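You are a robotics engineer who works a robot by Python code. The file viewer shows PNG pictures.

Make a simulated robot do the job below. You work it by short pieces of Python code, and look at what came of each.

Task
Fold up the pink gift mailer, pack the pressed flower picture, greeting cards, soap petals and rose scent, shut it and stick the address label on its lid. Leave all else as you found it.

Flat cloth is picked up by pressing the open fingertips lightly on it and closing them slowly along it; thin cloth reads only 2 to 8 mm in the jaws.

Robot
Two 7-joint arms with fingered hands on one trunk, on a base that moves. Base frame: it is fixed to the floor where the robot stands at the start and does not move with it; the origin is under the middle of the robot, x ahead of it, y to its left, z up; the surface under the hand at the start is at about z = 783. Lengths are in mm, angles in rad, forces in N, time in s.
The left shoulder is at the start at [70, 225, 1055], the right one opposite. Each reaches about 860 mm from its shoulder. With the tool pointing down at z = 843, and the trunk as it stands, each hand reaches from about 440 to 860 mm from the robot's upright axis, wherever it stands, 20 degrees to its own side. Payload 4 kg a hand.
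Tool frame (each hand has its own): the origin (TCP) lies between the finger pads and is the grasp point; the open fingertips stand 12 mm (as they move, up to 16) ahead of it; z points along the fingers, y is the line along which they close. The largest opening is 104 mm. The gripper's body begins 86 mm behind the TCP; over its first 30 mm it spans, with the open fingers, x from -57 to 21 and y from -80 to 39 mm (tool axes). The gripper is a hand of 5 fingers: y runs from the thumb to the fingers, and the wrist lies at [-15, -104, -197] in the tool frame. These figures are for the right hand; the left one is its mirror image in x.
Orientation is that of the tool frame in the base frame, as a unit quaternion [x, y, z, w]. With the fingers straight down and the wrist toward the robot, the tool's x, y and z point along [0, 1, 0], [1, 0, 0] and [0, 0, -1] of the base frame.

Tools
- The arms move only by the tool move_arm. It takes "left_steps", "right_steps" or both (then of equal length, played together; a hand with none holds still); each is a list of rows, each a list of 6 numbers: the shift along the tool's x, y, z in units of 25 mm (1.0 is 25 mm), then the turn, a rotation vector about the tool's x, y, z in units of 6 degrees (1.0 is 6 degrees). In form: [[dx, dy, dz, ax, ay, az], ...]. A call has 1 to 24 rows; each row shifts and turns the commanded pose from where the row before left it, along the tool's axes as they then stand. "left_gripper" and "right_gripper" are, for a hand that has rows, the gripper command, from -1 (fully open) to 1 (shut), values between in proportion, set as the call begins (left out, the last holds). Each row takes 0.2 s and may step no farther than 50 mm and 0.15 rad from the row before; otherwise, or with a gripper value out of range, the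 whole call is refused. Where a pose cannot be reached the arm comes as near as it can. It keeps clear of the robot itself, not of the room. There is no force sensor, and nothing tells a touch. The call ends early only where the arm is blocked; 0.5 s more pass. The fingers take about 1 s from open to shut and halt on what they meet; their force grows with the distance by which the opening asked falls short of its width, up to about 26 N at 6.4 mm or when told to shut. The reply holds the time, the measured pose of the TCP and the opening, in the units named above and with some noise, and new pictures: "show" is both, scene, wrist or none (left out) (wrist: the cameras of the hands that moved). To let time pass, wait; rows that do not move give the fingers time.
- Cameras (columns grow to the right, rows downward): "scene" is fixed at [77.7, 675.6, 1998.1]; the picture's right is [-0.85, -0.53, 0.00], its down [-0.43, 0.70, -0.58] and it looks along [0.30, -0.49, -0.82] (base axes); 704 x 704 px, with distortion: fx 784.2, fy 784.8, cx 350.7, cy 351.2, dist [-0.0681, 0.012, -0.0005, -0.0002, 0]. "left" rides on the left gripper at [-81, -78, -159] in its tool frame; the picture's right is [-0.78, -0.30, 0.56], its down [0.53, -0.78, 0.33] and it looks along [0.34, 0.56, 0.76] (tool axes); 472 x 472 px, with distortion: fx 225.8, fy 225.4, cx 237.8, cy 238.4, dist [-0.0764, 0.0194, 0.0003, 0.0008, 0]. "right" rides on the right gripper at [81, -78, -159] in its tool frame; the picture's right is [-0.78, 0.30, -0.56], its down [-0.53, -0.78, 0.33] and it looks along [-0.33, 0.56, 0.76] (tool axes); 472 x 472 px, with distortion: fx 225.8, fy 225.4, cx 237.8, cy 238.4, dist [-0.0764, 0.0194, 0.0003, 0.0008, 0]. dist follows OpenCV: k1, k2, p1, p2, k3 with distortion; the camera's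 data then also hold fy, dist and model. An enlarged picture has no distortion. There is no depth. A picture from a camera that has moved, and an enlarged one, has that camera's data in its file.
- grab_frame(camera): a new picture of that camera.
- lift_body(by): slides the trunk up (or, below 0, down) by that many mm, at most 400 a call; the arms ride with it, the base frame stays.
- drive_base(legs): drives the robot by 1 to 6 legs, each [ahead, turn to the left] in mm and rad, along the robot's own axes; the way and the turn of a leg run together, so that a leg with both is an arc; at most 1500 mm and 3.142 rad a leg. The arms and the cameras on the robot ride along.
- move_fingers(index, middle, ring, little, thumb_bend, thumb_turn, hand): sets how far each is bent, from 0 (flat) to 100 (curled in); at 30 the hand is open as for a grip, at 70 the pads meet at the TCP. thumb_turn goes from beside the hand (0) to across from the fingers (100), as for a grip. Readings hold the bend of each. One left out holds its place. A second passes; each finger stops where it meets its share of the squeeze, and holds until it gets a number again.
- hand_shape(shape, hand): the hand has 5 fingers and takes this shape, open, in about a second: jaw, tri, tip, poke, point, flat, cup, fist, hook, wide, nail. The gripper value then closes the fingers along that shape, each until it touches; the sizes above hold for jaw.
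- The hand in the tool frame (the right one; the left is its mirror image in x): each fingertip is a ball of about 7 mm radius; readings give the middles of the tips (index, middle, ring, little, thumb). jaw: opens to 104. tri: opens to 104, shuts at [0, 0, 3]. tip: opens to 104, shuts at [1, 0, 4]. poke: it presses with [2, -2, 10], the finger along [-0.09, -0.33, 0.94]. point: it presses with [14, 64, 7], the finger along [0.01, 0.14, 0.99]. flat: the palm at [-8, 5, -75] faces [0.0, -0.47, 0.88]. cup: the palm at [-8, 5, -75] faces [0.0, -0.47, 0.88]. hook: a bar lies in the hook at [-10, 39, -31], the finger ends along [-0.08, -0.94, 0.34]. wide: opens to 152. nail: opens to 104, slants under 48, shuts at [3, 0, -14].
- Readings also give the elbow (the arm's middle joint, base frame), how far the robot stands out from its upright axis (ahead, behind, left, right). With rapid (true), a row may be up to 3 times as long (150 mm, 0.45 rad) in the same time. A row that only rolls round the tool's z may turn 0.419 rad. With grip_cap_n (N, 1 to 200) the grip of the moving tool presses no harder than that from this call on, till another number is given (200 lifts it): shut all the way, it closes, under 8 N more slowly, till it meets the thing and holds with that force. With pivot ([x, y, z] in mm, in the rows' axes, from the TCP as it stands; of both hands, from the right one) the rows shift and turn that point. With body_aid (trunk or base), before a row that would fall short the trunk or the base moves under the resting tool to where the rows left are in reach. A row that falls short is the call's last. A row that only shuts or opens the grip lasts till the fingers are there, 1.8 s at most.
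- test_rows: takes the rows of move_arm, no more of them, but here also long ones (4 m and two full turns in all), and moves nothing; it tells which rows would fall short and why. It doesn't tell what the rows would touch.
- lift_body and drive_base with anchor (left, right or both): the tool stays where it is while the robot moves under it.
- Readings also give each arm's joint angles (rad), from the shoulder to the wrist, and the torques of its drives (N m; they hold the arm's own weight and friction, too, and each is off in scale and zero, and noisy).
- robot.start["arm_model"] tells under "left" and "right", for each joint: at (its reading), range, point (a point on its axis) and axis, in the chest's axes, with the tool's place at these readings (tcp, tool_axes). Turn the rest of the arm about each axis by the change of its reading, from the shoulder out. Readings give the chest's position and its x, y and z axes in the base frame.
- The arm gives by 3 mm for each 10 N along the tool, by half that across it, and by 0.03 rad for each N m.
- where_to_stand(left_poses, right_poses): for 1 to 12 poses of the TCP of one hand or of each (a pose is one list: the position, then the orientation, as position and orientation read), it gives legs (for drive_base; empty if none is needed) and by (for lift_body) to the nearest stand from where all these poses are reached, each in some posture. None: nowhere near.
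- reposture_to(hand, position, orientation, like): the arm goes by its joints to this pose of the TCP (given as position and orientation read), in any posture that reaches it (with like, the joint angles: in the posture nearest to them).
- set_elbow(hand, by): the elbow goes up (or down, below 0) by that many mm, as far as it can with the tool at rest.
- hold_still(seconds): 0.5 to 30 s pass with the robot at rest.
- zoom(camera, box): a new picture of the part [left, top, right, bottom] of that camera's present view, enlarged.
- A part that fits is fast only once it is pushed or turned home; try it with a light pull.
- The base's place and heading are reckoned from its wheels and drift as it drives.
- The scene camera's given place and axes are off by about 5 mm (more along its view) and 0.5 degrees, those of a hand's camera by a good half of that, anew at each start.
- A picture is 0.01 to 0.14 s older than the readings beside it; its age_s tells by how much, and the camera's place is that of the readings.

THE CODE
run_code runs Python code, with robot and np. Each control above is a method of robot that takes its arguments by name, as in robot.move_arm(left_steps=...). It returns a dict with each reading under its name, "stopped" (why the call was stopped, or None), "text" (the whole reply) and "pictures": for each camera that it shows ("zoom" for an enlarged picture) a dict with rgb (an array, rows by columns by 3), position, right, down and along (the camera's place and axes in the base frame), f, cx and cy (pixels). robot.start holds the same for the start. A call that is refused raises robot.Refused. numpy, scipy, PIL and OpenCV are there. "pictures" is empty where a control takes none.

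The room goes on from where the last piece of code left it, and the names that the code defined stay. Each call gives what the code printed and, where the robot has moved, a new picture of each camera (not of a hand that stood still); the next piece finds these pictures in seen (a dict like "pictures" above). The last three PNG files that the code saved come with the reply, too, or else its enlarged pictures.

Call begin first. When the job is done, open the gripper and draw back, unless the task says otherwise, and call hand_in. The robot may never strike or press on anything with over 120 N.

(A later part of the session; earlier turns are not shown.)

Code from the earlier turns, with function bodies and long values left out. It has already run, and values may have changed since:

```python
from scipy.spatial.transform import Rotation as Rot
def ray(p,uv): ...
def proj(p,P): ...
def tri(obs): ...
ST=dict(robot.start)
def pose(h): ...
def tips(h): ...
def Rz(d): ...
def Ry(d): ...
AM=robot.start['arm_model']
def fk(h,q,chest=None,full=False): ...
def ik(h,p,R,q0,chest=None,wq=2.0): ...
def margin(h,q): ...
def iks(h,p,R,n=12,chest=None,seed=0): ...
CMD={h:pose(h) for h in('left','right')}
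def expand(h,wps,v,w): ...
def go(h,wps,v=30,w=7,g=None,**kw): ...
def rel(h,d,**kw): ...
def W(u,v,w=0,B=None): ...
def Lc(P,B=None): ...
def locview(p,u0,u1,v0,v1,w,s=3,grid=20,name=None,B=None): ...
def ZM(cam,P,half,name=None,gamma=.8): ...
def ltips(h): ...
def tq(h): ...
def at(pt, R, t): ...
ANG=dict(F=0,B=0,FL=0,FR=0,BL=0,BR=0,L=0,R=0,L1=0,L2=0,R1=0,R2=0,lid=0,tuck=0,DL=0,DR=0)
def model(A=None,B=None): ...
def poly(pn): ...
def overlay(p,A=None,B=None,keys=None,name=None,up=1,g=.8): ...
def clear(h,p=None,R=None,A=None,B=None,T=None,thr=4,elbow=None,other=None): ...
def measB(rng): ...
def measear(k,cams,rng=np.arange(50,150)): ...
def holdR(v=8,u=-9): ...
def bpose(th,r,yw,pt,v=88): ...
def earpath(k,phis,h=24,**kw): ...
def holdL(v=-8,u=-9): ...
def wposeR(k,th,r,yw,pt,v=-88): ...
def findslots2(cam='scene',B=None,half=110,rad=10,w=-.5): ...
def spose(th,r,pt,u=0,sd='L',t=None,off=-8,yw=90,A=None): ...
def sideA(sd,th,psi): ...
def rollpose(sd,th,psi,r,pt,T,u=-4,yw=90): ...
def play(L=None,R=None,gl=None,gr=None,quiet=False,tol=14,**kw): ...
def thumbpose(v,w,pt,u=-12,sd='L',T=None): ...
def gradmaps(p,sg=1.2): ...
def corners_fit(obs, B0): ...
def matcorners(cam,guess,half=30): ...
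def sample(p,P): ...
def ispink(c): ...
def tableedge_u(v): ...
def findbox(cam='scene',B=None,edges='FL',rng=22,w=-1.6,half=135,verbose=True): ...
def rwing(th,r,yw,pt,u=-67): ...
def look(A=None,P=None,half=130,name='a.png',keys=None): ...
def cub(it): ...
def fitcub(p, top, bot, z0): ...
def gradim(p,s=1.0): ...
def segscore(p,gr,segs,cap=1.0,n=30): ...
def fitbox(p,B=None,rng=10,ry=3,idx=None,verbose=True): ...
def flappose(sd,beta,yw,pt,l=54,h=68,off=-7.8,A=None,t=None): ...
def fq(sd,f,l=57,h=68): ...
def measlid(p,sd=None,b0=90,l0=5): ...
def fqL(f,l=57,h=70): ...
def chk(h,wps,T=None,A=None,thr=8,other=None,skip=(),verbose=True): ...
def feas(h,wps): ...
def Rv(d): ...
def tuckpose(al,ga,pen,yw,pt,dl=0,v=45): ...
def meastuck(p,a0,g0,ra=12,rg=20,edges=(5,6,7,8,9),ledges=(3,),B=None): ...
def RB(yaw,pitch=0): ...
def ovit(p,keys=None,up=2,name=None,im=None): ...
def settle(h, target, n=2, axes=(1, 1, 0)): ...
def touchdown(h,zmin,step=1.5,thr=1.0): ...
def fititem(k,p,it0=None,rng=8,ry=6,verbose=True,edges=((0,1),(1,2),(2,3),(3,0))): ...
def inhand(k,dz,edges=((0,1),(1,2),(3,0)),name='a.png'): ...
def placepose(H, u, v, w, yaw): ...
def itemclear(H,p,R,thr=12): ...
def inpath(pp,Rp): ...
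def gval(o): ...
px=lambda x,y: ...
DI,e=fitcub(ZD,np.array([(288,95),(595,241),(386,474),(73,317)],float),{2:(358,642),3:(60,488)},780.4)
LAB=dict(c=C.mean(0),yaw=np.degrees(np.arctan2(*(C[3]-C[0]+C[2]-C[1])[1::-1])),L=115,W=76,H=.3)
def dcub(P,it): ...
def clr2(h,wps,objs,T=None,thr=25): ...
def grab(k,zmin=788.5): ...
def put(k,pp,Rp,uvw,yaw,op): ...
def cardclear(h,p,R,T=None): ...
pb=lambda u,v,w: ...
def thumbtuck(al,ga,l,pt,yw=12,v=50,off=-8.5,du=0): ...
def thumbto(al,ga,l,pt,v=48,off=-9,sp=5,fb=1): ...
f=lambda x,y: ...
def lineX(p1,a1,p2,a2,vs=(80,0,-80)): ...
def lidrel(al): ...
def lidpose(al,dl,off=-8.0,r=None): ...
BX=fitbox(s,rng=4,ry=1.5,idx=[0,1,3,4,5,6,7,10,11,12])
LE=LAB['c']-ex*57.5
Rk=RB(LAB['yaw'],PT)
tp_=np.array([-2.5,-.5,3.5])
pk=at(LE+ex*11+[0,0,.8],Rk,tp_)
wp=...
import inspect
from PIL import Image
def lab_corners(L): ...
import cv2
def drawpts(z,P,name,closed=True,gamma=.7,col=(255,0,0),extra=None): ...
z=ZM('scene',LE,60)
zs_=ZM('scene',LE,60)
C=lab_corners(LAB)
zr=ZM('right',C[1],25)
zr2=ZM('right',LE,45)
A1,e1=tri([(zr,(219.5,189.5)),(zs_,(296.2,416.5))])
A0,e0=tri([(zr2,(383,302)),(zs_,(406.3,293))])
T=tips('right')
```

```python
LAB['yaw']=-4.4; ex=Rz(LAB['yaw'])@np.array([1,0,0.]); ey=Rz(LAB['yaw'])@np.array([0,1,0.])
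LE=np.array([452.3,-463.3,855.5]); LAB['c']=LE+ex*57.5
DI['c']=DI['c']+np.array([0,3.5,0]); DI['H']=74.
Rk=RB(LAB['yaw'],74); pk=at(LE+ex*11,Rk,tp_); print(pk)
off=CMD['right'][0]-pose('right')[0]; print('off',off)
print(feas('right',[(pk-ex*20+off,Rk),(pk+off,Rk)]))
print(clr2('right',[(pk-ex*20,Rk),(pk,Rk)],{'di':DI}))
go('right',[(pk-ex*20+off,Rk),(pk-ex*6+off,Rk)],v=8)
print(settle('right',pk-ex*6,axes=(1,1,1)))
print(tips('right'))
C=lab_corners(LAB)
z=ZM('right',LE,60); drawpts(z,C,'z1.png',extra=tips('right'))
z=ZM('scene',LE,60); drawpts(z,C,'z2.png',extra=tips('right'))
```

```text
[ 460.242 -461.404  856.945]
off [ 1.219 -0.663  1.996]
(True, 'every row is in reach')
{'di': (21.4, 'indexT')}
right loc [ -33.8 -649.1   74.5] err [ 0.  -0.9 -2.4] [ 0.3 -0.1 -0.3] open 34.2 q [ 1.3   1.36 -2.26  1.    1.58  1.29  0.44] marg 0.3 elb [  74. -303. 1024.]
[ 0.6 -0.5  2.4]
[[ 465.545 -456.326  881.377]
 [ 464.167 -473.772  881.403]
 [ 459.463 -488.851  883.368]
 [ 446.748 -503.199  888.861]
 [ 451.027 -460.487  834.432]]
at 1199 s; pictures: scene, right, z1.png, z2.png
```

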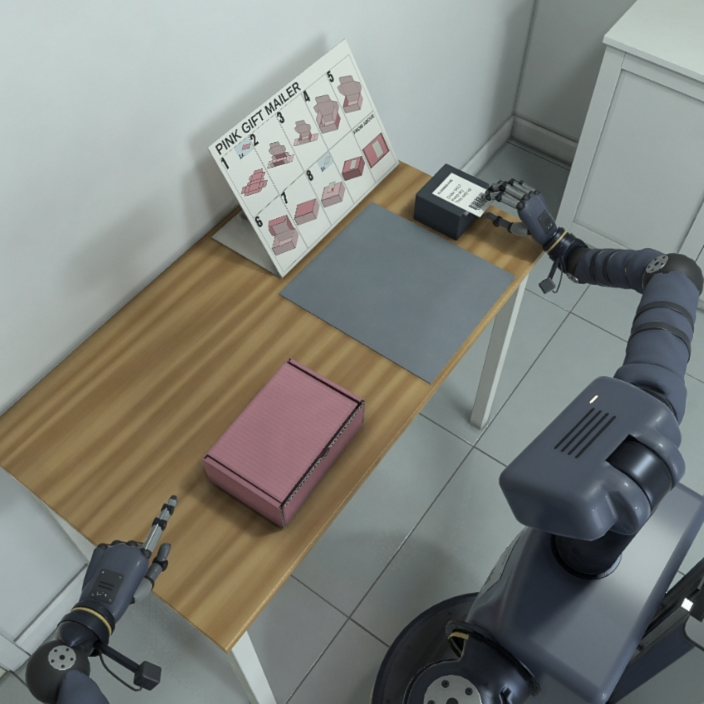

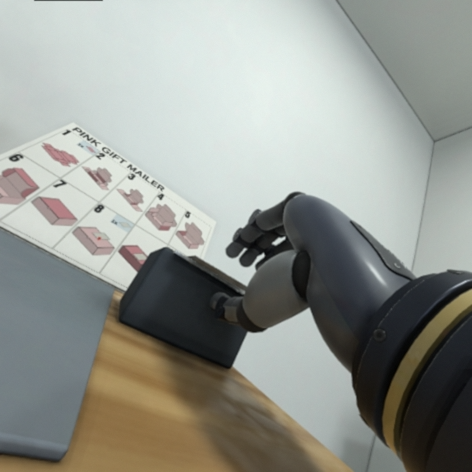

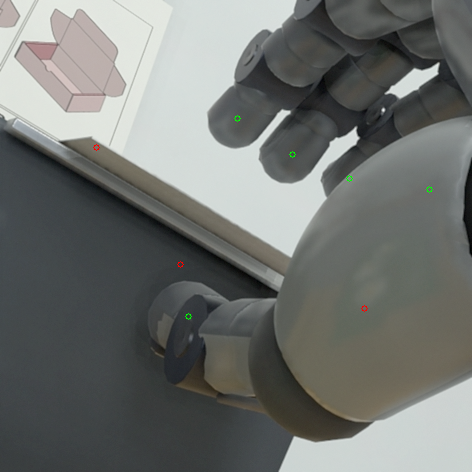

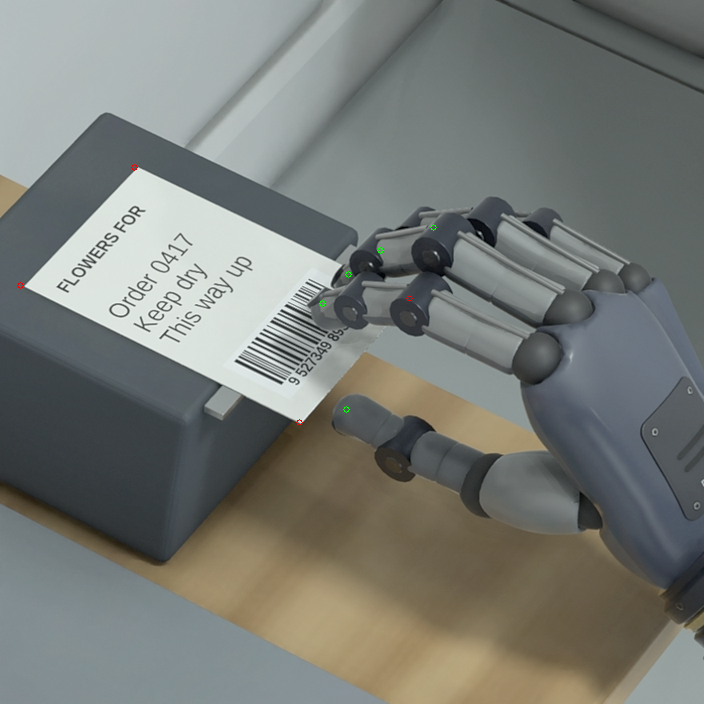

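```python
rel('right',ex*6.5+np.array([0,0,-1.]),v=8)
go('right',[(None,None)]*3,g=gval(10))
print(pose('right')[0],pk); print(tips('right'))
z=ZM('right',LE,50); drawpts(z,C,'z1.png',extra=tips('right'))
z=ZM('scene',LE,50); drawpts(z,C,'z2.png',extra=tips('right'))
```

```text
right loc [ -28.6 -647.5   74.7] err [-0.9  0.1 -1.7] [ 0.1 -0.2 -0.3] open 34.2 q [ 1.29  1.36 -2.23  1.    1.57  1.27  0.43] marg 0.34 elb [  72. -306. 1019.]
right loc [ -29.  -647.6   74.9] err [-1.3 -0.  -1.5] [ 0.1 -0.2 -0.3] open 10.4 q [ 1.29  1.36 -2.23  1.    1.57  1.27  0.43] marg 0.34 elb [  70. -305. 1020.]
[ 460.4 -461.1  856.9] [ 460.242 -461.404  856.945]
[[ 468.008 -456.631  867.034]
 [ 466.3   -472.849  867.823]
 [ 461.325 -489.905  869.094]
 [ 449.33  -503.493  874.402]
 [ 459.839 -461.113  842.406]]
at 1202 s; pictures: scene, right, z1.png, z2.png
```

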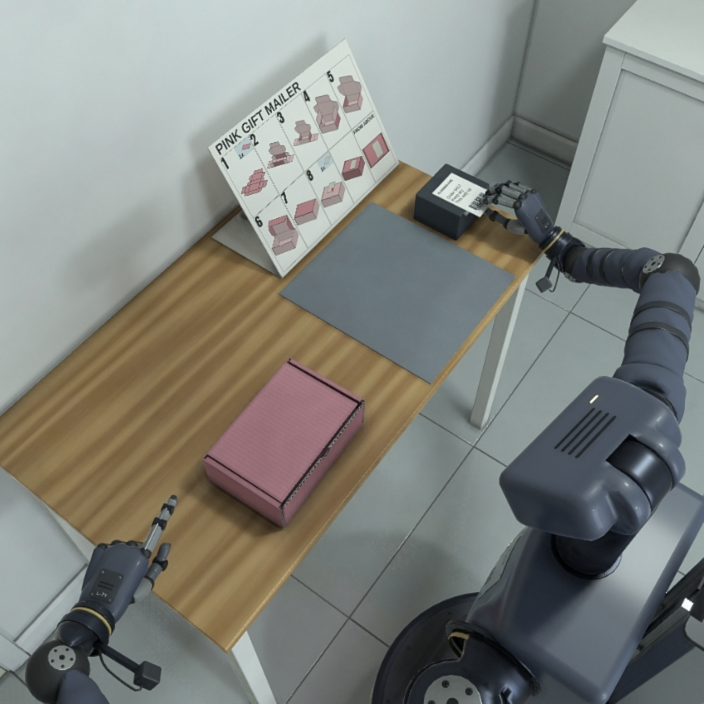

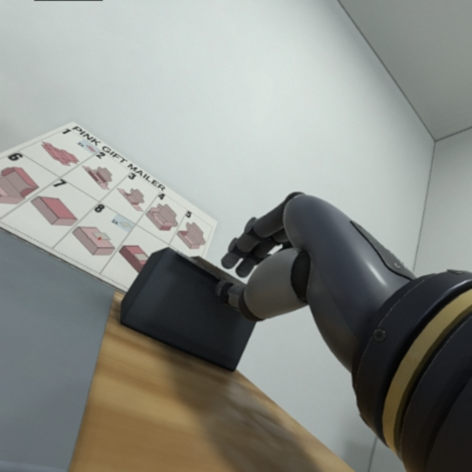

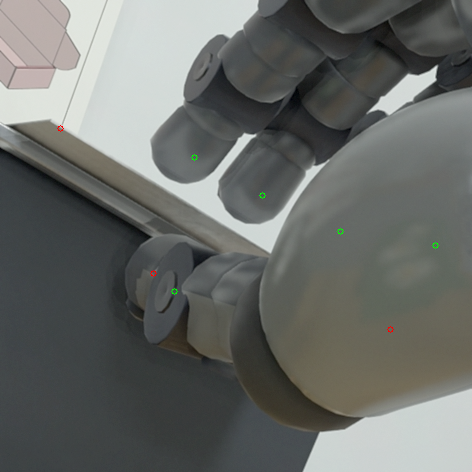

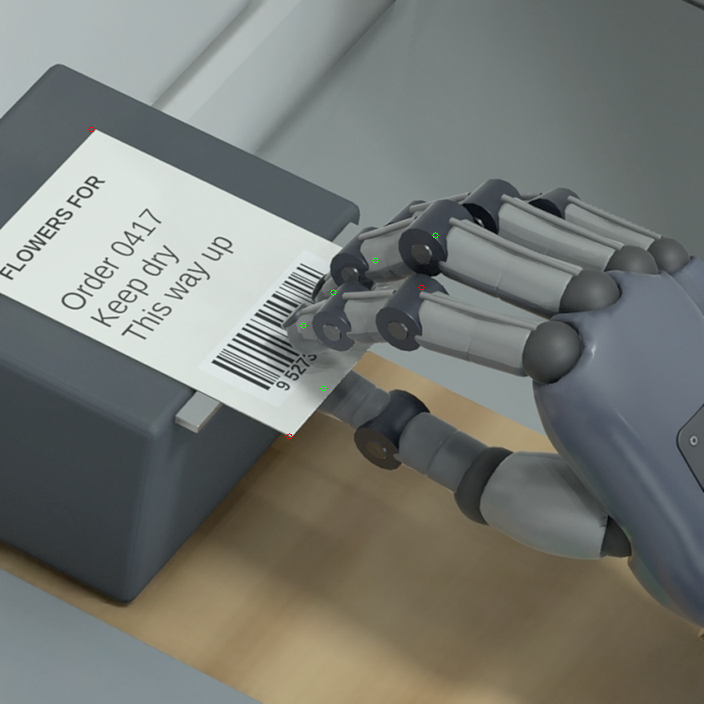

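```python
rel('right',ex*2.5+np.array([0,0,1.5]),v=8)
print(pose('right')[0])
go('right',[(None,None)]*5,g=1,grip_cap_n=10)
print(pose('right')[0],pk); print(tips('right')); print(ltips('right') if False else ST.get('right_fingertips'))
z=ZM('right',LE,50); drawpts(z,C,'z1.png',extra=tips('right'))
z=ZM('scene',LAB['c'],55); drawpts(z,C,'z2.png',extra=tips('right'))
```

```text
right loc [ -26.4 -647.5   75.7] err [-1.2  0.2 -2.2] [ 0.2 -0.1 -0.1] open 10.2 q [ 1.3   1.36 -2.22  0.99  1.57  1.26  0.44] marg 0.34 elb [  75. -302. 1023.]
[ 463.  -461.1  857.7]
right loc [ -27.2 -648.5   75.9] err [-2.  -0.8 -2. ] [ 0.1 -0.3 -0.2] open 0.0 q [ 1.3   1.35 -2.22  0.99  1.57  1.26  0.43] marg 0.34 elb [  74. -302. 1018.]
[ 462.2 -462.1  857.9] [ 460.242 -461.404  856.945]
[[ 467.49  -455.712  862.288]
 [ 465.63  -473.522  863.306]
 [ 462.581 -489.323  860.656]
 [ 448.298 -503.937  865.131]
 [ 464.141 -461.941  851.439]]
[[6.8, 5.5, 3.4], [-11.1, 6.4, 2.7], [-27.1, 3.4, 1.7], [-42.8, 4.2, -12.1], [0.3, -5.7, 3.6]]
at 1204 s; pictures: scene, right, z1.png, z2.png
```

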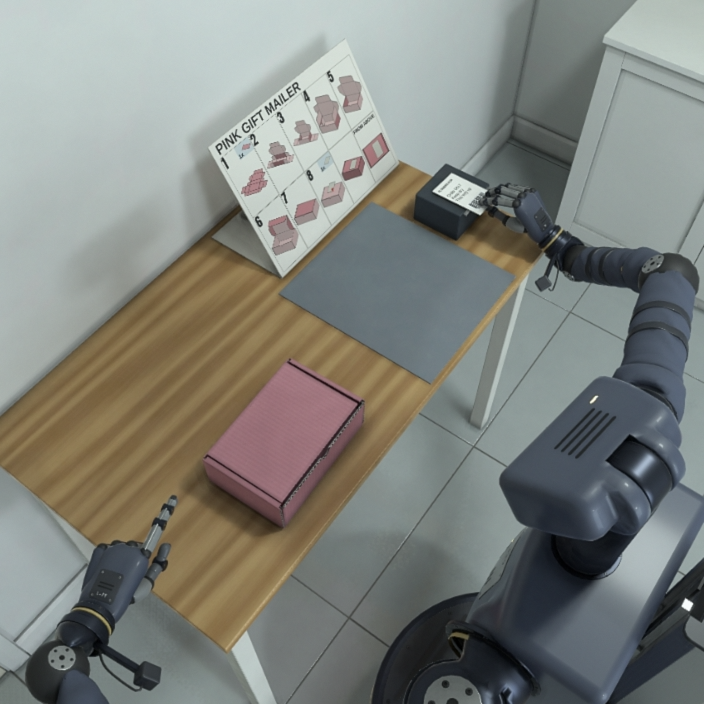

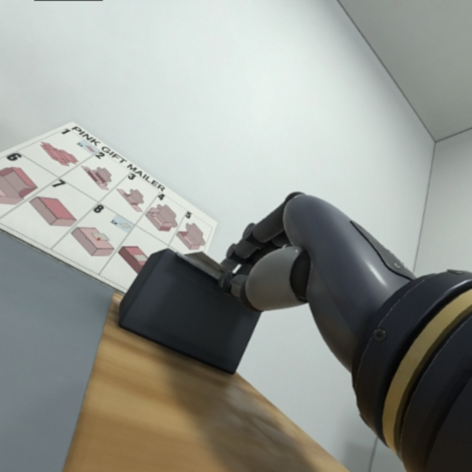

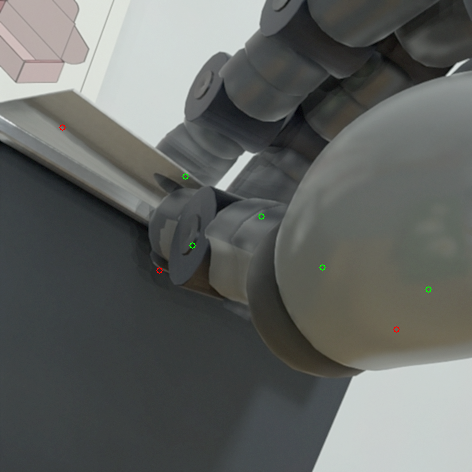

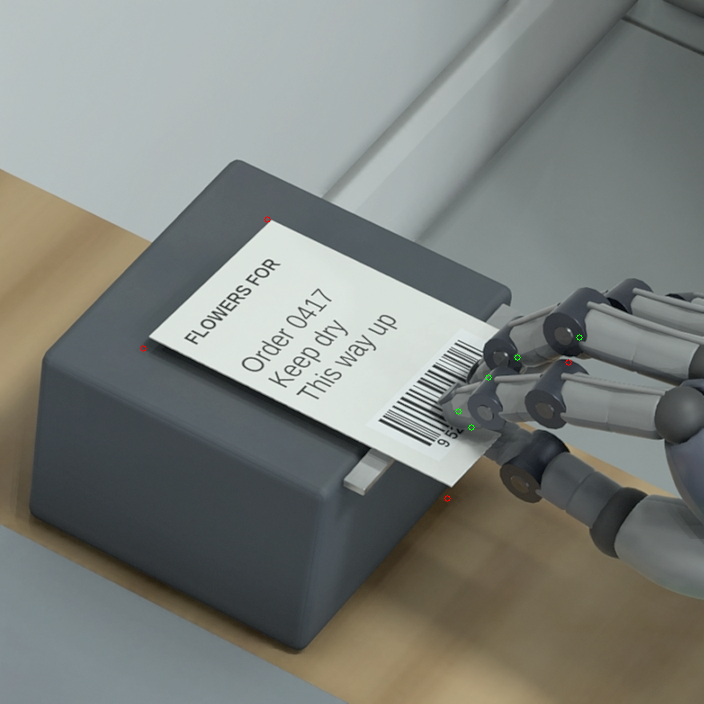

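```python
rel('right',np.array([0,0,8.])-ex*2,v=4)
z=ZM('scene',LAB['c'],55); drawpts(z,C,'z1.png',extra=tips('right'))
rel('right',np.array([0,0,17.])-ex*5,v=5)
print(ST.get('right_fingertips'))
z=ZM('right',LE+[20,0,20],70); drawpts(z,C,'z2.png',extra=tips('right'))
z=ZM('scene',LAB['c'],55); drawpts(z,C,'z3.png',extra=tips('right'))
```

```text
right loc [ -27.6 -647.    85.3] err [-0.4  0.6 -0.6] [ 0.1 -0.4 -0.4] open 0.0 q [ 1.32  1.38 -2.22  1.03  1.54  1.24  0.43] marg 0.35 elb [  67. -304. 1025.]
right loc [ -34.8 -644.9   99.9] err [-2.5  2.5 -3. ] [ 0.1 -0.2 -0.3] open 0.0 q [ 1.38  1.45 -2.19  1.09  1.48  1.18  0.42] marg 0.38 elb [  47. -308. 1034.]
[[6.1, 7.9, 3.7], [-11.1, 5.0, 3.0], [-26.9, 2.1, -0.5], [-42.8, 4.2, -12.1], [0.9, -5.4, 2.9]]
at 1206 s; pictures: scene, right, z1.png, z2.png, z3.png
```

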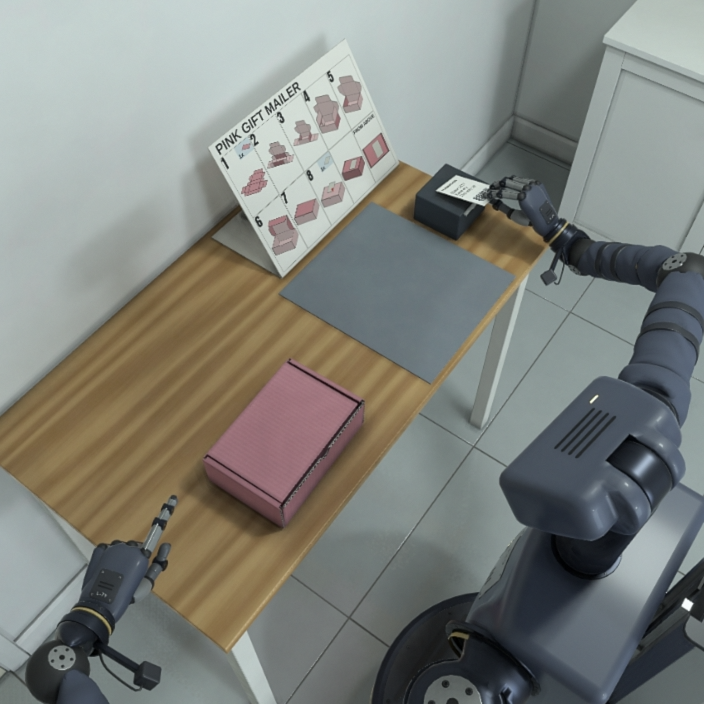

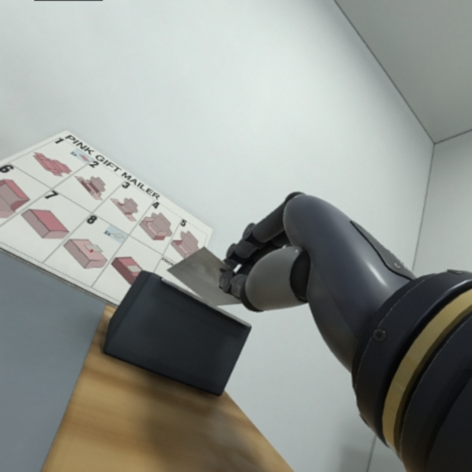

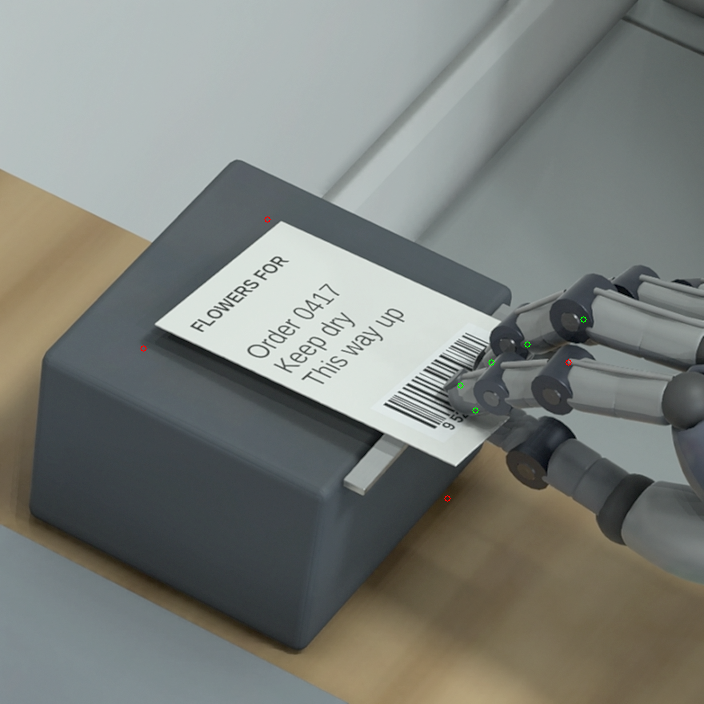

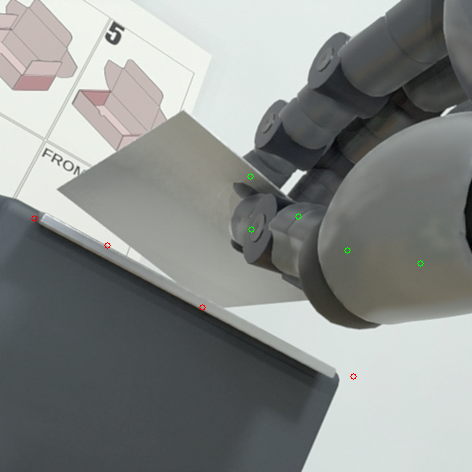

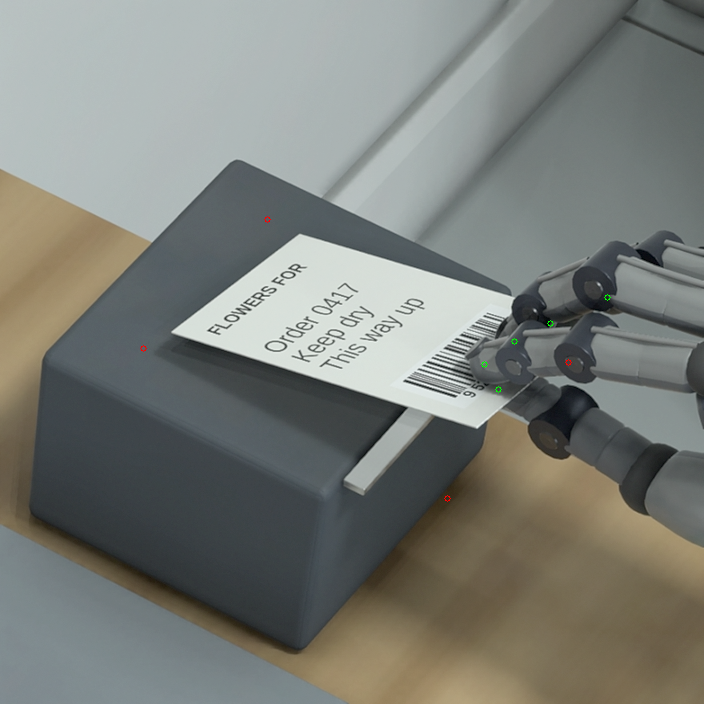

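```python
rel('right',np.array([0,0,20.])-ex*3,v=6)
rel('right',np.array([0,0,35.])-ex*5,v=10)
print(ST.get('right_fingertips'))
P=pose('right')[0]
zr=ZM('right',P+[35,0,-10],70,'z1.png')
zs_=ZM('scene',P+[45,0,-10],55,'z2.png')
```

```text
right loc [ -37.1 -647.5  121.4] err [-1.9 -0.2 -1.5] [ 0.1 -0.2 -0.3] open 0.0 q [ 1.43  1.5  -2.15  1.14  1.41  1.11  0.43] marg 0.42 elb [  32. -308. 1040.]
right loc [ -42.5 -648.   155.2] err [-2.3 -1.  -2.7] [ 0.2 -0.2 -0.2] open 0.0 q [ 1.5   1.59 -2.07  1.22  1.3   0.99  0.45] marg 0.5 elb [   8. -308. 1046.]
[[6.8, 6.0, 2.9], [-11.1, 5.0, 3.0], [-28.0, 3.3, 0.2], [-42.8, 4.2, -12.1], [0.9, -5.4, 2.9]]
at 1208 s; pictures: scene, right, z1.png, z2.png
```

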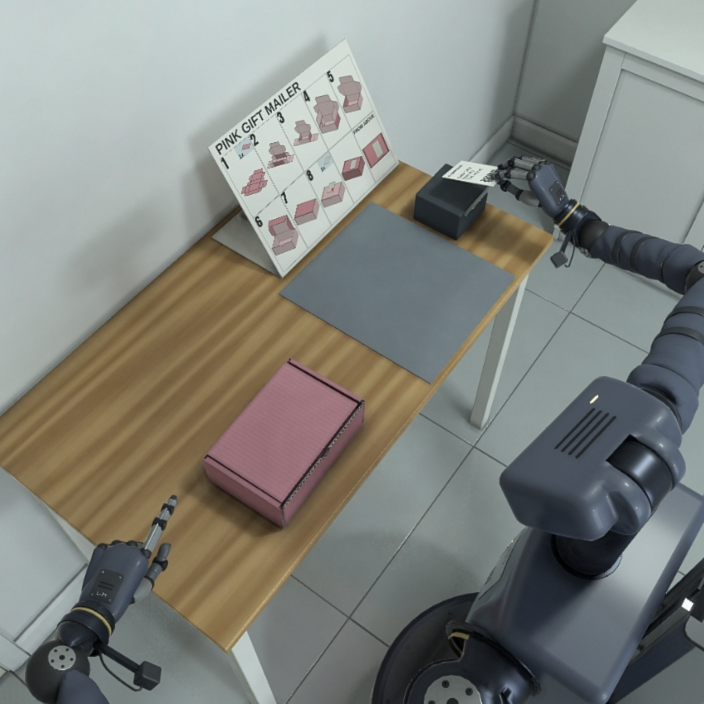

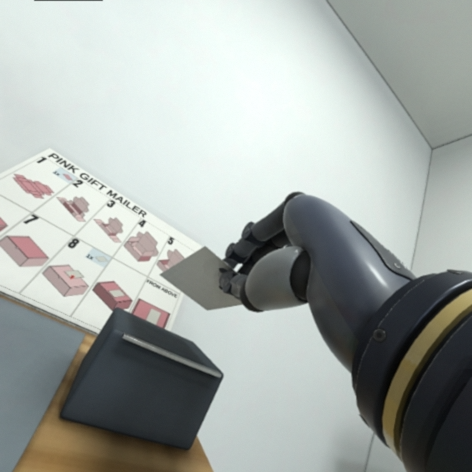

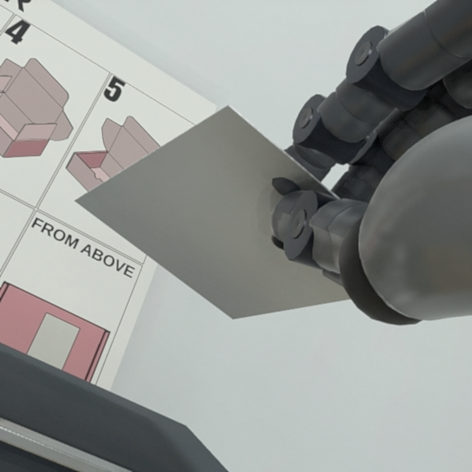

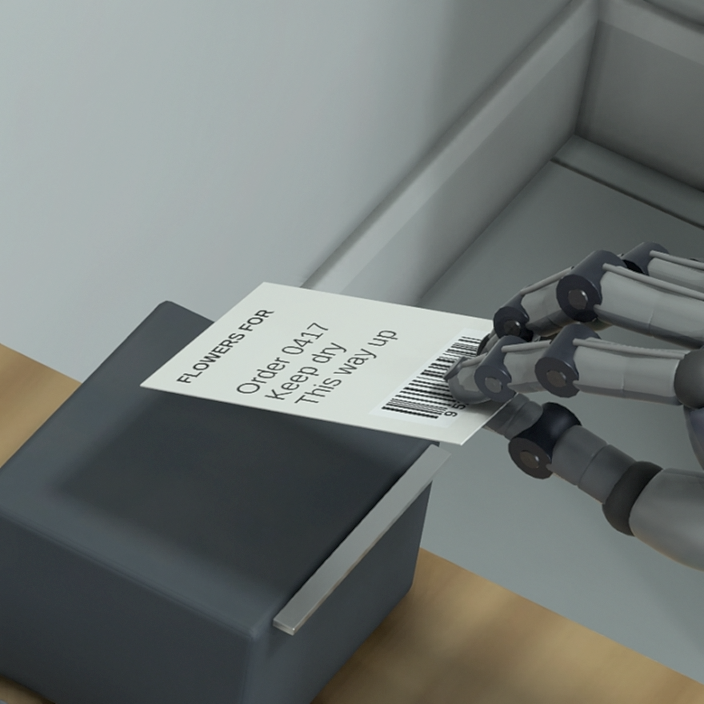

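```python
from scipy.optimize import least_squares
LC={'nr':(-57.5,-38,0),'nl':(-57.5,38,0),'fl':(57.5,38,0),'fr':(57.5,-38,0)}
def fitlab(obs,c0,R0,wts=None):
    def f(x):
        R=R0@Rot.from_rotvec(x[3:6]).as_matrix(); r=[]
        for p,k,uv in obs:
            X=x[:3]+R@np.array(LC[k]); v=ray(p,[uv])[0]; d=X-np.array(p['position']); r+=list(d-v*(d@v))
        return np.array(r)
    s=least_squares(f,np.r_[c0,0,0,0]); x=s.x
    return x[:3],R0@Rot.from_rotvec(x[3:6]).as_matrix(),np.linalg.norm(f(x).reshape(-1,3),axis=1).round(1)
obs=[(zr,'nl',(228.5,106)),(zr,'fl',(75,201)),(zr,'fr',(233,319)),(zs_,'nl',(462,444)),(zs_,'fl',(140,385.5)),(zs_,'fr',(265,282))]
P,R=pose('right')
c,RLb,res=fitlab(obs,P+[45,0,-15],Rz(-4.4)); print(c,res); print(Rot.from_matrix(RLb).as_euler('ZYX',degrees=True))
LT=(R.T@(c-P),R.T@RLb); print(LT)
for k in LC: print(k, R.T@(c+RLb@np.array(LC[k])-P))
print('tips in label frame',((tips('right')-c)@RLb).round(1))
```

```text
[ 490.457 -463.115  925.589] [0.7 0.1 1.2 0.7 0.5 0.9]
[-2.651 16.433  8.43 ]
(array([ 1.441,  0.712, 45.094]), array([[ 0.032,  0.991, -0.133],
       [-0.011,  0.134,  0.991],
       [ 0.999, -0.03 ,  0.015]]))
nr [-38.016  -3.744 -11.24 ]
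nl [ 37.269   6.408 -13.508]
fl [ 40.898   5.169 101.428]
fr [-34.386  -4.984 103.696]
tips in label frame [[-42.1   7.3   3.9]
 [-42.5 -10.6   5.3]
 [-45.8 -27.5   5.8]
 [-58.6 -41.7   8.5]
 [-42.1  -0.1  -6.6]]
at 1208 s; pictures: none, as the robot has not moved
```

```python
def labpose(theta,dz=0,du=0,dv=0,dyaw=0,LT_=None,wl=77.8):
    # TCP pose with the label's far edge over its target, nose-down by theta
    t,Rt=LT_ or LT
    Rl=Rz(BX['yaw']+dyaw)@Ry(theta)
    far=W(59+du,-20.7+dv,wl+dz); c=far-Rl@np.array([57.5,0,0])
    R=Rl@Rt.T; return c-R@t,R
for th in (12,14,16,18,20,25):
    p,R=labpose(th); print(th,Lc(p).round(1),(Rz(-BX['yaw'])@R)[:,2].round(2))
print(ANG)
```

```text
12 [-41.6 -20.9  98. ] [ 0.98 -0.03 -0.19]
14 [-40.8 -20.9 101.5] [ 0.97 -0.03 -0.23]
16 [-40.  -20.9 104.9] [ 0.96 -0.03 -0.26]
18 [-39.  -20.9 108.4] [ 0.96 -0.03 -0.29]
20 [-37.8 -20.9 111.8] [ 0.94 -0.03 -0.33]
25 [-34.5 -20.9 120.1] [ 0.91 -0.03 -0.41]
{'F': 86.7, 'B': 88.7, 'FL': 90, 'FR': 90, 'BL': 92, 'BR': 91, 'L': 90, 'R': 90, 'L1': 90, 'L2': 90, 'R1': 90, 'R2': 90, 'lid': 92.5, 'tuck': 86, 'DL': 89, 'DR': 96}
at 1208 s; pictures: none, as the robot has not moved
```

```python
Tn=np.array(ST['right_fingertips'])
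for th in (12,14,16,18,20):
    p,R=labpose(th); qs=iks('right',p,R,n=16)
    q=max(qs,key=lambda q:margin('right',q).min()) if qs else None
    J=fk('right',q,None,True)[2]
    print(th,len(qs),q.round(2),margin('right',q).min().round(2),clear('right',p,R,ANG,T=Tn,thr=15,elbow=J[3]))
p,R=labpose(16)
for q in iks('right',p,R,n=30): print(q.round(2),margin('right',q).min().round(2),fk('right',q,None,True)[2][3].round(0))
print(np.array(AM['right']['range']))
pT,RT=labpose(16,dz=40)
for name,wps in {
 'direct':[([445,-460,960],None),(pT+[0,-250,30],RT),(pT,RT)],
 'via45':[([445,-460,970],None),([450,-370,990],RB(-5,50)),([470,-200,1000],RB(-5,40)),([470,0,990],RB(-5,50)),(pT,RT)],
 'via30':[([445,-460,990],None),([450,-370,1020],RB(-5,45)),([480,-230,1020],RB(-5,30)),([470,0,1000],RB(-5,45)),(pT,RT)],
}.items():
    print(name,feas('right',wps)); chk('right',wps,T=Tn,A=ANG)
```

```text
12 11 [ 0.34  0.49 -1.13  2.1   1.69  1.08 -1.71] 0.41 {'thumb2-F': -5.3, 'thumb2-lid': -2.6, 'thumb2-tuck': -2.6, 'thumb1-F': -1.5, 'thumbT-lid': -1.0, 'thumbT-tuck': 7.1, 'thumb1-lid': 8.7, 'thumb1-tuck': 8.7}
14 11 [ 0.36  0.5  -1.14  2.13  1.77  1.09 -1.77] 0.38 {'thumb2-F': -1.0, 'thumb1-F': 0.2, 'thumb2-lid': 2.0, 'thumb2-tuck': 2.0, 'thumbT-lid': 3.1, 'thumbT-tuck': 9.7, 'thumb1-lid': 10.3, 'thumb1-tuck': 10.3}
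16 11 [ 0.38  0.5  -1.14  2.16  1.84  1.11 -1.82] 0.35 {'thumb1-F': 3.4, 'thumb2-F': 3.6, 'thumb2-lid': 6.5, 'thumb2-tuck': 6.5, 'thumbT-lid': 7.1, 'thumb1-lid': 12.7, 'thumb1-tuck': 12.7, 'thumbT-tuck': 12.9}
18 11 [ 0.35  0.48 -1.09  2.19  1.9   1.08 -1.89] 0.33 {'thumb1-F': 7.4, 'thumb2-F': 8.4, 'thumb2-lid': 10.6, 'thumb2-tuck': 11.0, 'thumbT-lid': 11.1}
20 11 [ 0.63  0.56 -1.35  2.21  2.04  1.32 -1.83] 0.3 {'thumb1-F': 11.7, 'thumb2-F': 13.2, 'thumb2-lid': 14.6}
[ 1.11  0.53 -1.91  2.16  2.13  1.73 -1.55] 0.28 [ 270. -151.  918.]
[-0.06  0.16 -0.66  2.16 -1.48 -0.55  1.19] 0.35 [ 15. -17. 726.]
[ 0.84  0.57 -1.62  2.16 -1.14 -1.51  1.47] 0.35 [ 221. -159.  861.]
[-0.31 -0.3  -0.36  2.16  2.76 -0.02  2.97] 0.03 [-46. 133. 751.]
[ 0.23  0.42 -0.98  2.16 -1.35 -0.95  1.28] 0.35 [  93. -105.  757.]
[-0.32 -0.3  -0.35  2.16 -0.55  0.02 -0.01] 0.1 [-46. 134. 751.]
[ 0.43  0.52 -1.2   2.16 -1.28 -1.16  1.34] 0.35 [ 140. -136.  789.]
[-0.3  -0.26 -0.38  2.16  1.05  0.04 -1.58] 0.14 [-44. 121. 746.]
[ 0.57  0.55 -1.34  2.16 -1.24 -1.28  1.38] 0.35 [ 169. -149.  812.]
[-0.31 -0.28 -0.37  2.16  0.51  0.02 -1.06] 0.12 [-45. 127. 749.]
[ 0.38  0.5  -1.14  2.16  1.84  1.11 -1.82] 0.35 [ 129. -130.  781.]
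[-0.31 -0.3  -0.36  2.16  2.83 -0.02  2.9 ] 0.03 [-46. 132. 751.]
[ 0.4   0.51 -1.17  2.16 -1.29 -1.13  1.33] 0.35 [ 134. -133.  784.]
[-0.34 -0.37 -0.32  2.16  1.78 -0.09 -2.37] 0.03 [-49. 155. 760.]
[-0.31 -0.28 -0.36  2.16  0.39  0.02 -0.94] 0.12 [-45. 128. 749.]
[ 0.66  0.57 -1.43  2.16  1.94  1.36 -1.73] 0.35 [ 187. -154.  827.]
[ 0.12  0.34 -0.86  2.16 -1.4  -0.81  1.24] 0.35 [ 64. -78. 742.]
[ 0.67  0.57 -1.45  2.16 -1.2  -1.37  1.41] 0.35 [ 190. -155.  830.]
[-0.32 -0.31 -0.35  2.16 -0.87  0.03  0.31] 0.09 [-47. 137. 753.]
[ 0.65  0.57 -1.43  2.16  1.93  1.35 -1.73] 0.35 [ 186. -154.  827.]
[ 0.12  0.35 -0.87  2.16  1.75  0.82 -1.9 ] 0.35 [ 66. -80. 743.]
[[-1.152  2.967]
 [-0.401  2.566]
 [-2.566  2.566]
 [ 0.035  2.513]
 [-2.862  2.862]
 [-2.007  2.007]
 [-3.002  3.002]]
direct (True, 'every row is in reach')
right n 55 margin 0.14 ikerr 0.0 q_end [ 1.27  0.51 -1.96  2.25  2.26  1.8  -1.56] {}
via45 (False, 'right hand would fall short: row 13, 14, 15, 16, 17 (row 13: joint 4 at its end (1 is at the shoulder); short by 40.0 mm and 0.035 rad; another postur')
right n 58 margin 0.03 ikerr 16.7 q_end [ 1.14  0.55 -1.82  2.25 -0.95 -1.7   1.5 ] {}
via30 (False, 'right hand would fall short: row 16, 17, 18, 19, 20, 21 (row 16: joint 4 at its end (1 is at the shoulder); short by 18.0 mm and 0.017 rad; another po')
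right n 61 margin 0.03 ikerr 80.9 q_end [-1.12  2.54  0.65  2.45 -0.51 -1.57  2.09] {}
at 1208 s; pictures: scene
```

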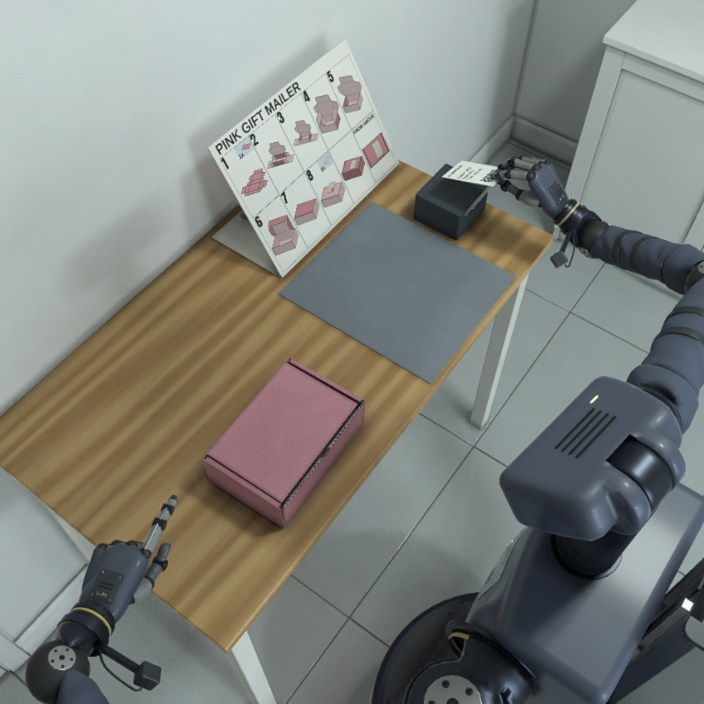

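```python
pT,RT=labpose(17,dz=40)
def qtrace(h,wps,step=25):
    q=np.array(ST[h+'_joint angles'])
    for i,(p,R) in enumerate(expand(h,wps,step,5)):
        q,e=ik(h,p,R,q)
        if i%3==0: print(p.round(0),q.round(2),round(e,1),fk(h,q,None,True)[2][3].round(0))
wps=[([455,-440,960],None),([510,-300,960],RT),([520,-80,955],RT),([490,80,950],RT),(pT,RT)]
print(feas('right',wps)); chk('right',wps,T=Tn,A=ANG); qtrace('right',wps)
```

```text
(True, 'every row is in reach')
right n 57 margin 0.19 ikerr 0.0 q_end [ 1.27  0.52 -1.94  2.26  2.28  1.79 -1.57] {}
[ 452. -450.  950.] [ 1.52  1.62 -2.03  1.29  1.27  0.93  0.43] 0.0 [  -5. -307. 1046.]
[ 471. -400.  960.] [ 1.56  1.64 -2.    1.47  1.33  0.84  0.24] 0.0 [ -13. -307. 1046.]
[ 494. -340.  960.] [ 1.57  1.62 -2.    1.62  1.44  0.8   0.  ] 0.0 [  -4. -307. 1046.]
[ 511. -276.  959.] [ 1.57  1.57 -2.    1.77  1.61  0.79 -0.28] 0.0 [  10. -308. 1046.]
[ 514. -202.  958.] [ 1.55  1.52 -2.01  1.96  1.84  0.86 -0.59] 0.0 [  28. -308. 1045.]
[ 518. -129.  956.] [ 1.53  1.4  -2.02  2.11  2.03  0.99 -0.86] 0.0 [  66. -306. 1043.]
[516. -57. 954.] [ 1.49  1.24 -2.02  2.21  2.17  1.17 -1.08] 0.0 [ 117. -294. 1037.]
[503.  11. 952.] [ 1.44  1.06 -2.    2.3   2.25  1.38 -1.26] 0.0 [ 172. -271. 1024.]
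[490.  80. 950.] [ 1.38  0.83 -1.96  2.33  2.3   1.58 -1.42] 0.0 [ 232. -229. 1003.]
[475. 144. 934.] [ 1.3   0.59 -1.94  2.28  2.29  1.74 -1.54] 0.0 [ 278. -171.  971.]
at 1208 s; pictures: scene
```

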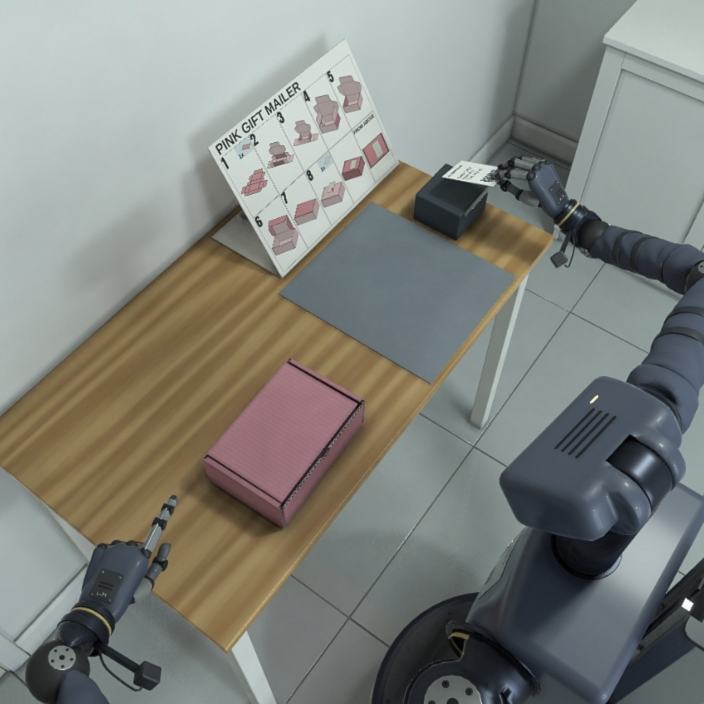

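```python
go('right',wps[:3],v=16,w=3)
print(ST['right_fingertips'])
P=pose('right')[0]
zr=ZM('right',P+[35,0,-10],70,'z1.png')
print(feas('right',wps[3:]))
```

```text
right loc [  18.  -263.7  173.9] err [-0.7  1.1  0.9] [ 0.1 -0.2 -0.1] open 0.0 q [ 1.41  1.3  -1.93  2.17  2.11  1.11 -1.02] marg 0.34 elb [ 101. -301. 1037.]
[[6.8, 6.0, 2.9], [-10.1, 5.3, 2.6], [-27.1, 2.0, 0.3], [-42.8, 4.2, -12.1], [-0.1, -5.9, 2.0]]
(True, 'every row is in reach')
at 1215 s; pictures: scene, right, z1.png
```

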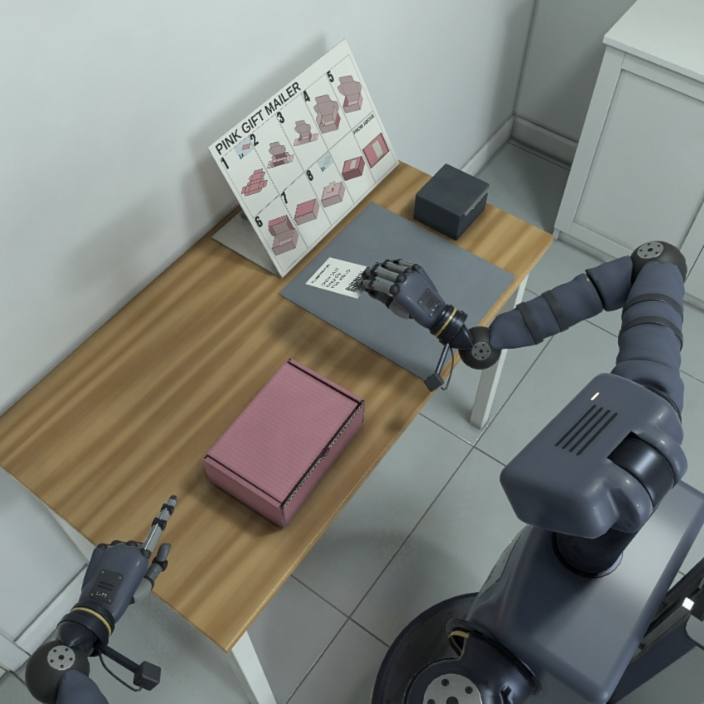

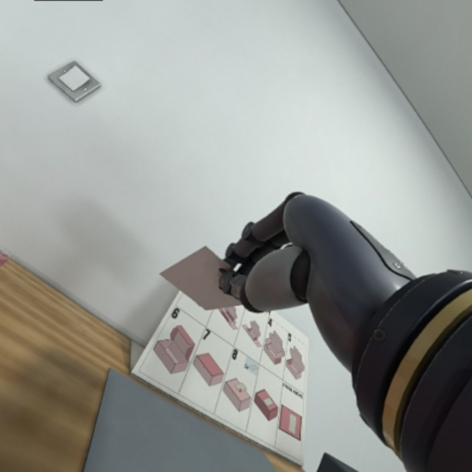

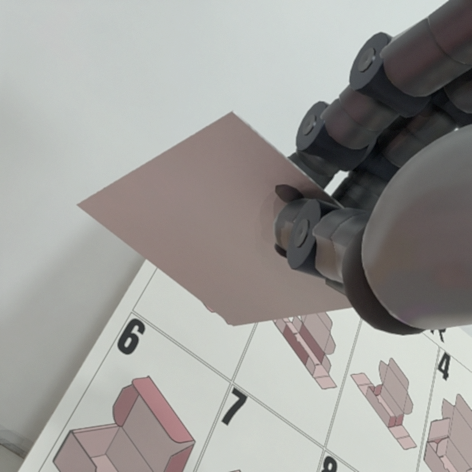

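```python
ZB=ZM('scene',W(0,0,60),100)
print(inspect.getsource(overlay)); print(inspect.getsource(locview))
tg=np.array([W(1.5+a*57.5,-20.7+b*38,76.5+a*1.2) for a,b in[(-1,-1),(-1,1),(1,1),(1,-1)]])
overlay(ZB,ANG,['lid','F','L','R'],'z1.png')
drawpts(ZB,tg,'z2.png')
print({k:np.round([Lc(x) for x in (v if isinstance(v,np.ndarray) else v[0] if isinstance(v,tuple) else v)],1).tolist() if False else type(v) for k,v in model(ANG).items() if k=='lid'})
print(model(ANG)['lid'])
```

```text
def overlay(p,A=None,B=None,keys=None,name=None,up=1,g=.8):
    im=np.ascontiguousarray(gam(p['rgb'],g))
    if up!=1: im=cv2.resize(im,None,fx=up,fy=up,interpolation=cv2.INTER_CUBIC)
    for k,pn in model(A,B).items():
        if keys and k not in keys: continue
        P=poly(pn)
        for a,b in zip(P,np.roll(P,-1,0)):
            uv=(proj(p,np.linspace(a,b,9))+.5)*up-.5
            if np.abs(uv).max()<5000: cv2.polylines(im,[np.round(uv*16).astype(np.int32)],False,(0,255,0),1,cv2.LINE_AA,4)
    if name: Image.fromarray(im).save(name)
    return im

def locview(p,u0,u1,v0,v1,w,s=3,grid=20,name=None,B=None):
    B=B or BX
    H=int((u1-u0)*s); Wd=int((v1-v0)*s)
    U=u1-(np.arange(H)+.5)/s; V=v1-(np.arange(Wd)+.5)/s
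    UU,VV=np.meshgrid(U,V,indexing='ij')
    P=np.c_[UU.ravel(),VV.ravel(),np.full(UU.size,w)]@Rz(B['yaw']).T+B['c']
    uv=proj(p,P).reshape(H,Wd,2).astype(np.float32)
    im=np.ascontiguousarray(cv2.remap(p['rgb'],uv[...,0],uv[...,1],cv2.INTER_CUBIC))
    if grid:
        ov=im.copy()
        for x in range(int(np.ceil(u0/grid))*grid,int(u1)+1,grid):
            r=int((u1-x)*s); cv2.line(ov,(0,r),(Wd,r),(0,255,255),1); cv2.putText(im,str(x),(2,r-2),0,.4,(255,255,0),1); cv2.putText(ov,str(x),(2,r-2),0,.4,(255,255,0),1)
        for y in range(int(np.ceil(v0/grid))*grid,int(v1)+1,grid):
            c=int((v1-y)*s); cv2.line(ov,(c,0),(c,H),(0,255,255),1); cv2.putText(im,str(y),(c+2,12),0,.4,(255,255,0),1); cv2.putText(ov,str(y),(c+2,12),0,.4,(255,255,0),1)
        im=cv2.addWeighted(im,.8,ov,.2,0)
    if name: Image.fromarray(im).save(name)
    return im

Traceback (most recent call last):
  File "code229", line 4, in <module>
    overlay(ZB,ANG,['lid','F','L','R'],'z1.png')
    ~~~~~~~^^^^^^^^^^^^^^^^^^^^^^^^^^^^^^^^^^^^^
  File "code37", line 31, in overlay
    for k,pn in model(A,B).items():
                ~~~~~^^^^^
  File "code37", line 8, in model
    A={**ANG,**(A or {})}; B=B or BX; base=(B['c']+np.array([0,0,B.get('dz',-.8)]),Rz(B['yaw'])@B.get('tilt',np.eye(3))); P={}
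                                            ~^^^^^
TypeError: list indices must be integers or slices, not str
at 1215 s; pictures: 1985_zoom.png
```

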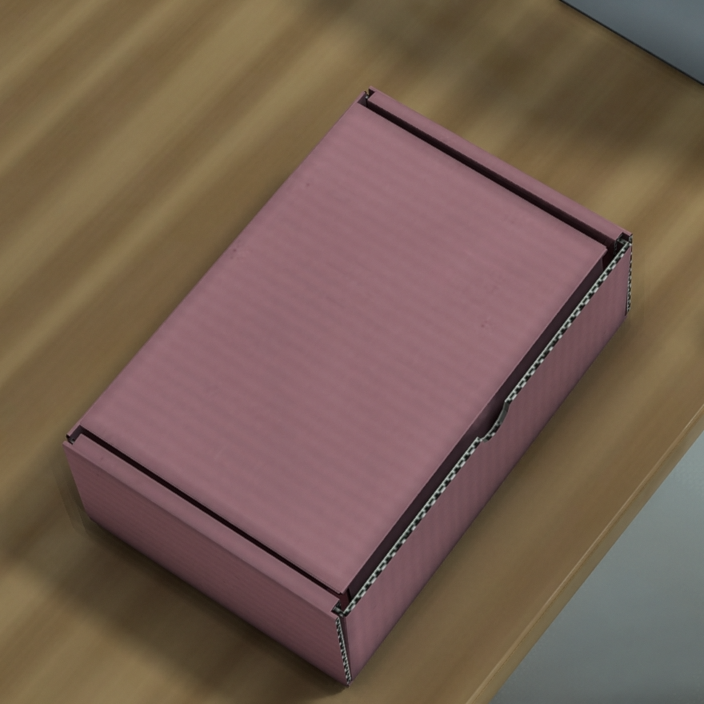

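```python
overlay(ZB,ANG,keys=['lid','F','L','R'],name='z1.png')
drawpts(ZB,tg,'z2.png')
locview(ZB,-100,100,-140,140,77,s=3,name='z3.png')
print(np.round([Lc(x) for x in poly(model(ANG)['lid'])],1))
```

```text
[[  78.3  108.3   77.7]
 [  78.3 -108.3   77.7]
 [ -71.2 -108.3   74.5]
 [ -71.2  108.3   74.5]]
at 1215 s; pictures: z1.png, z2.png, z3.png
```

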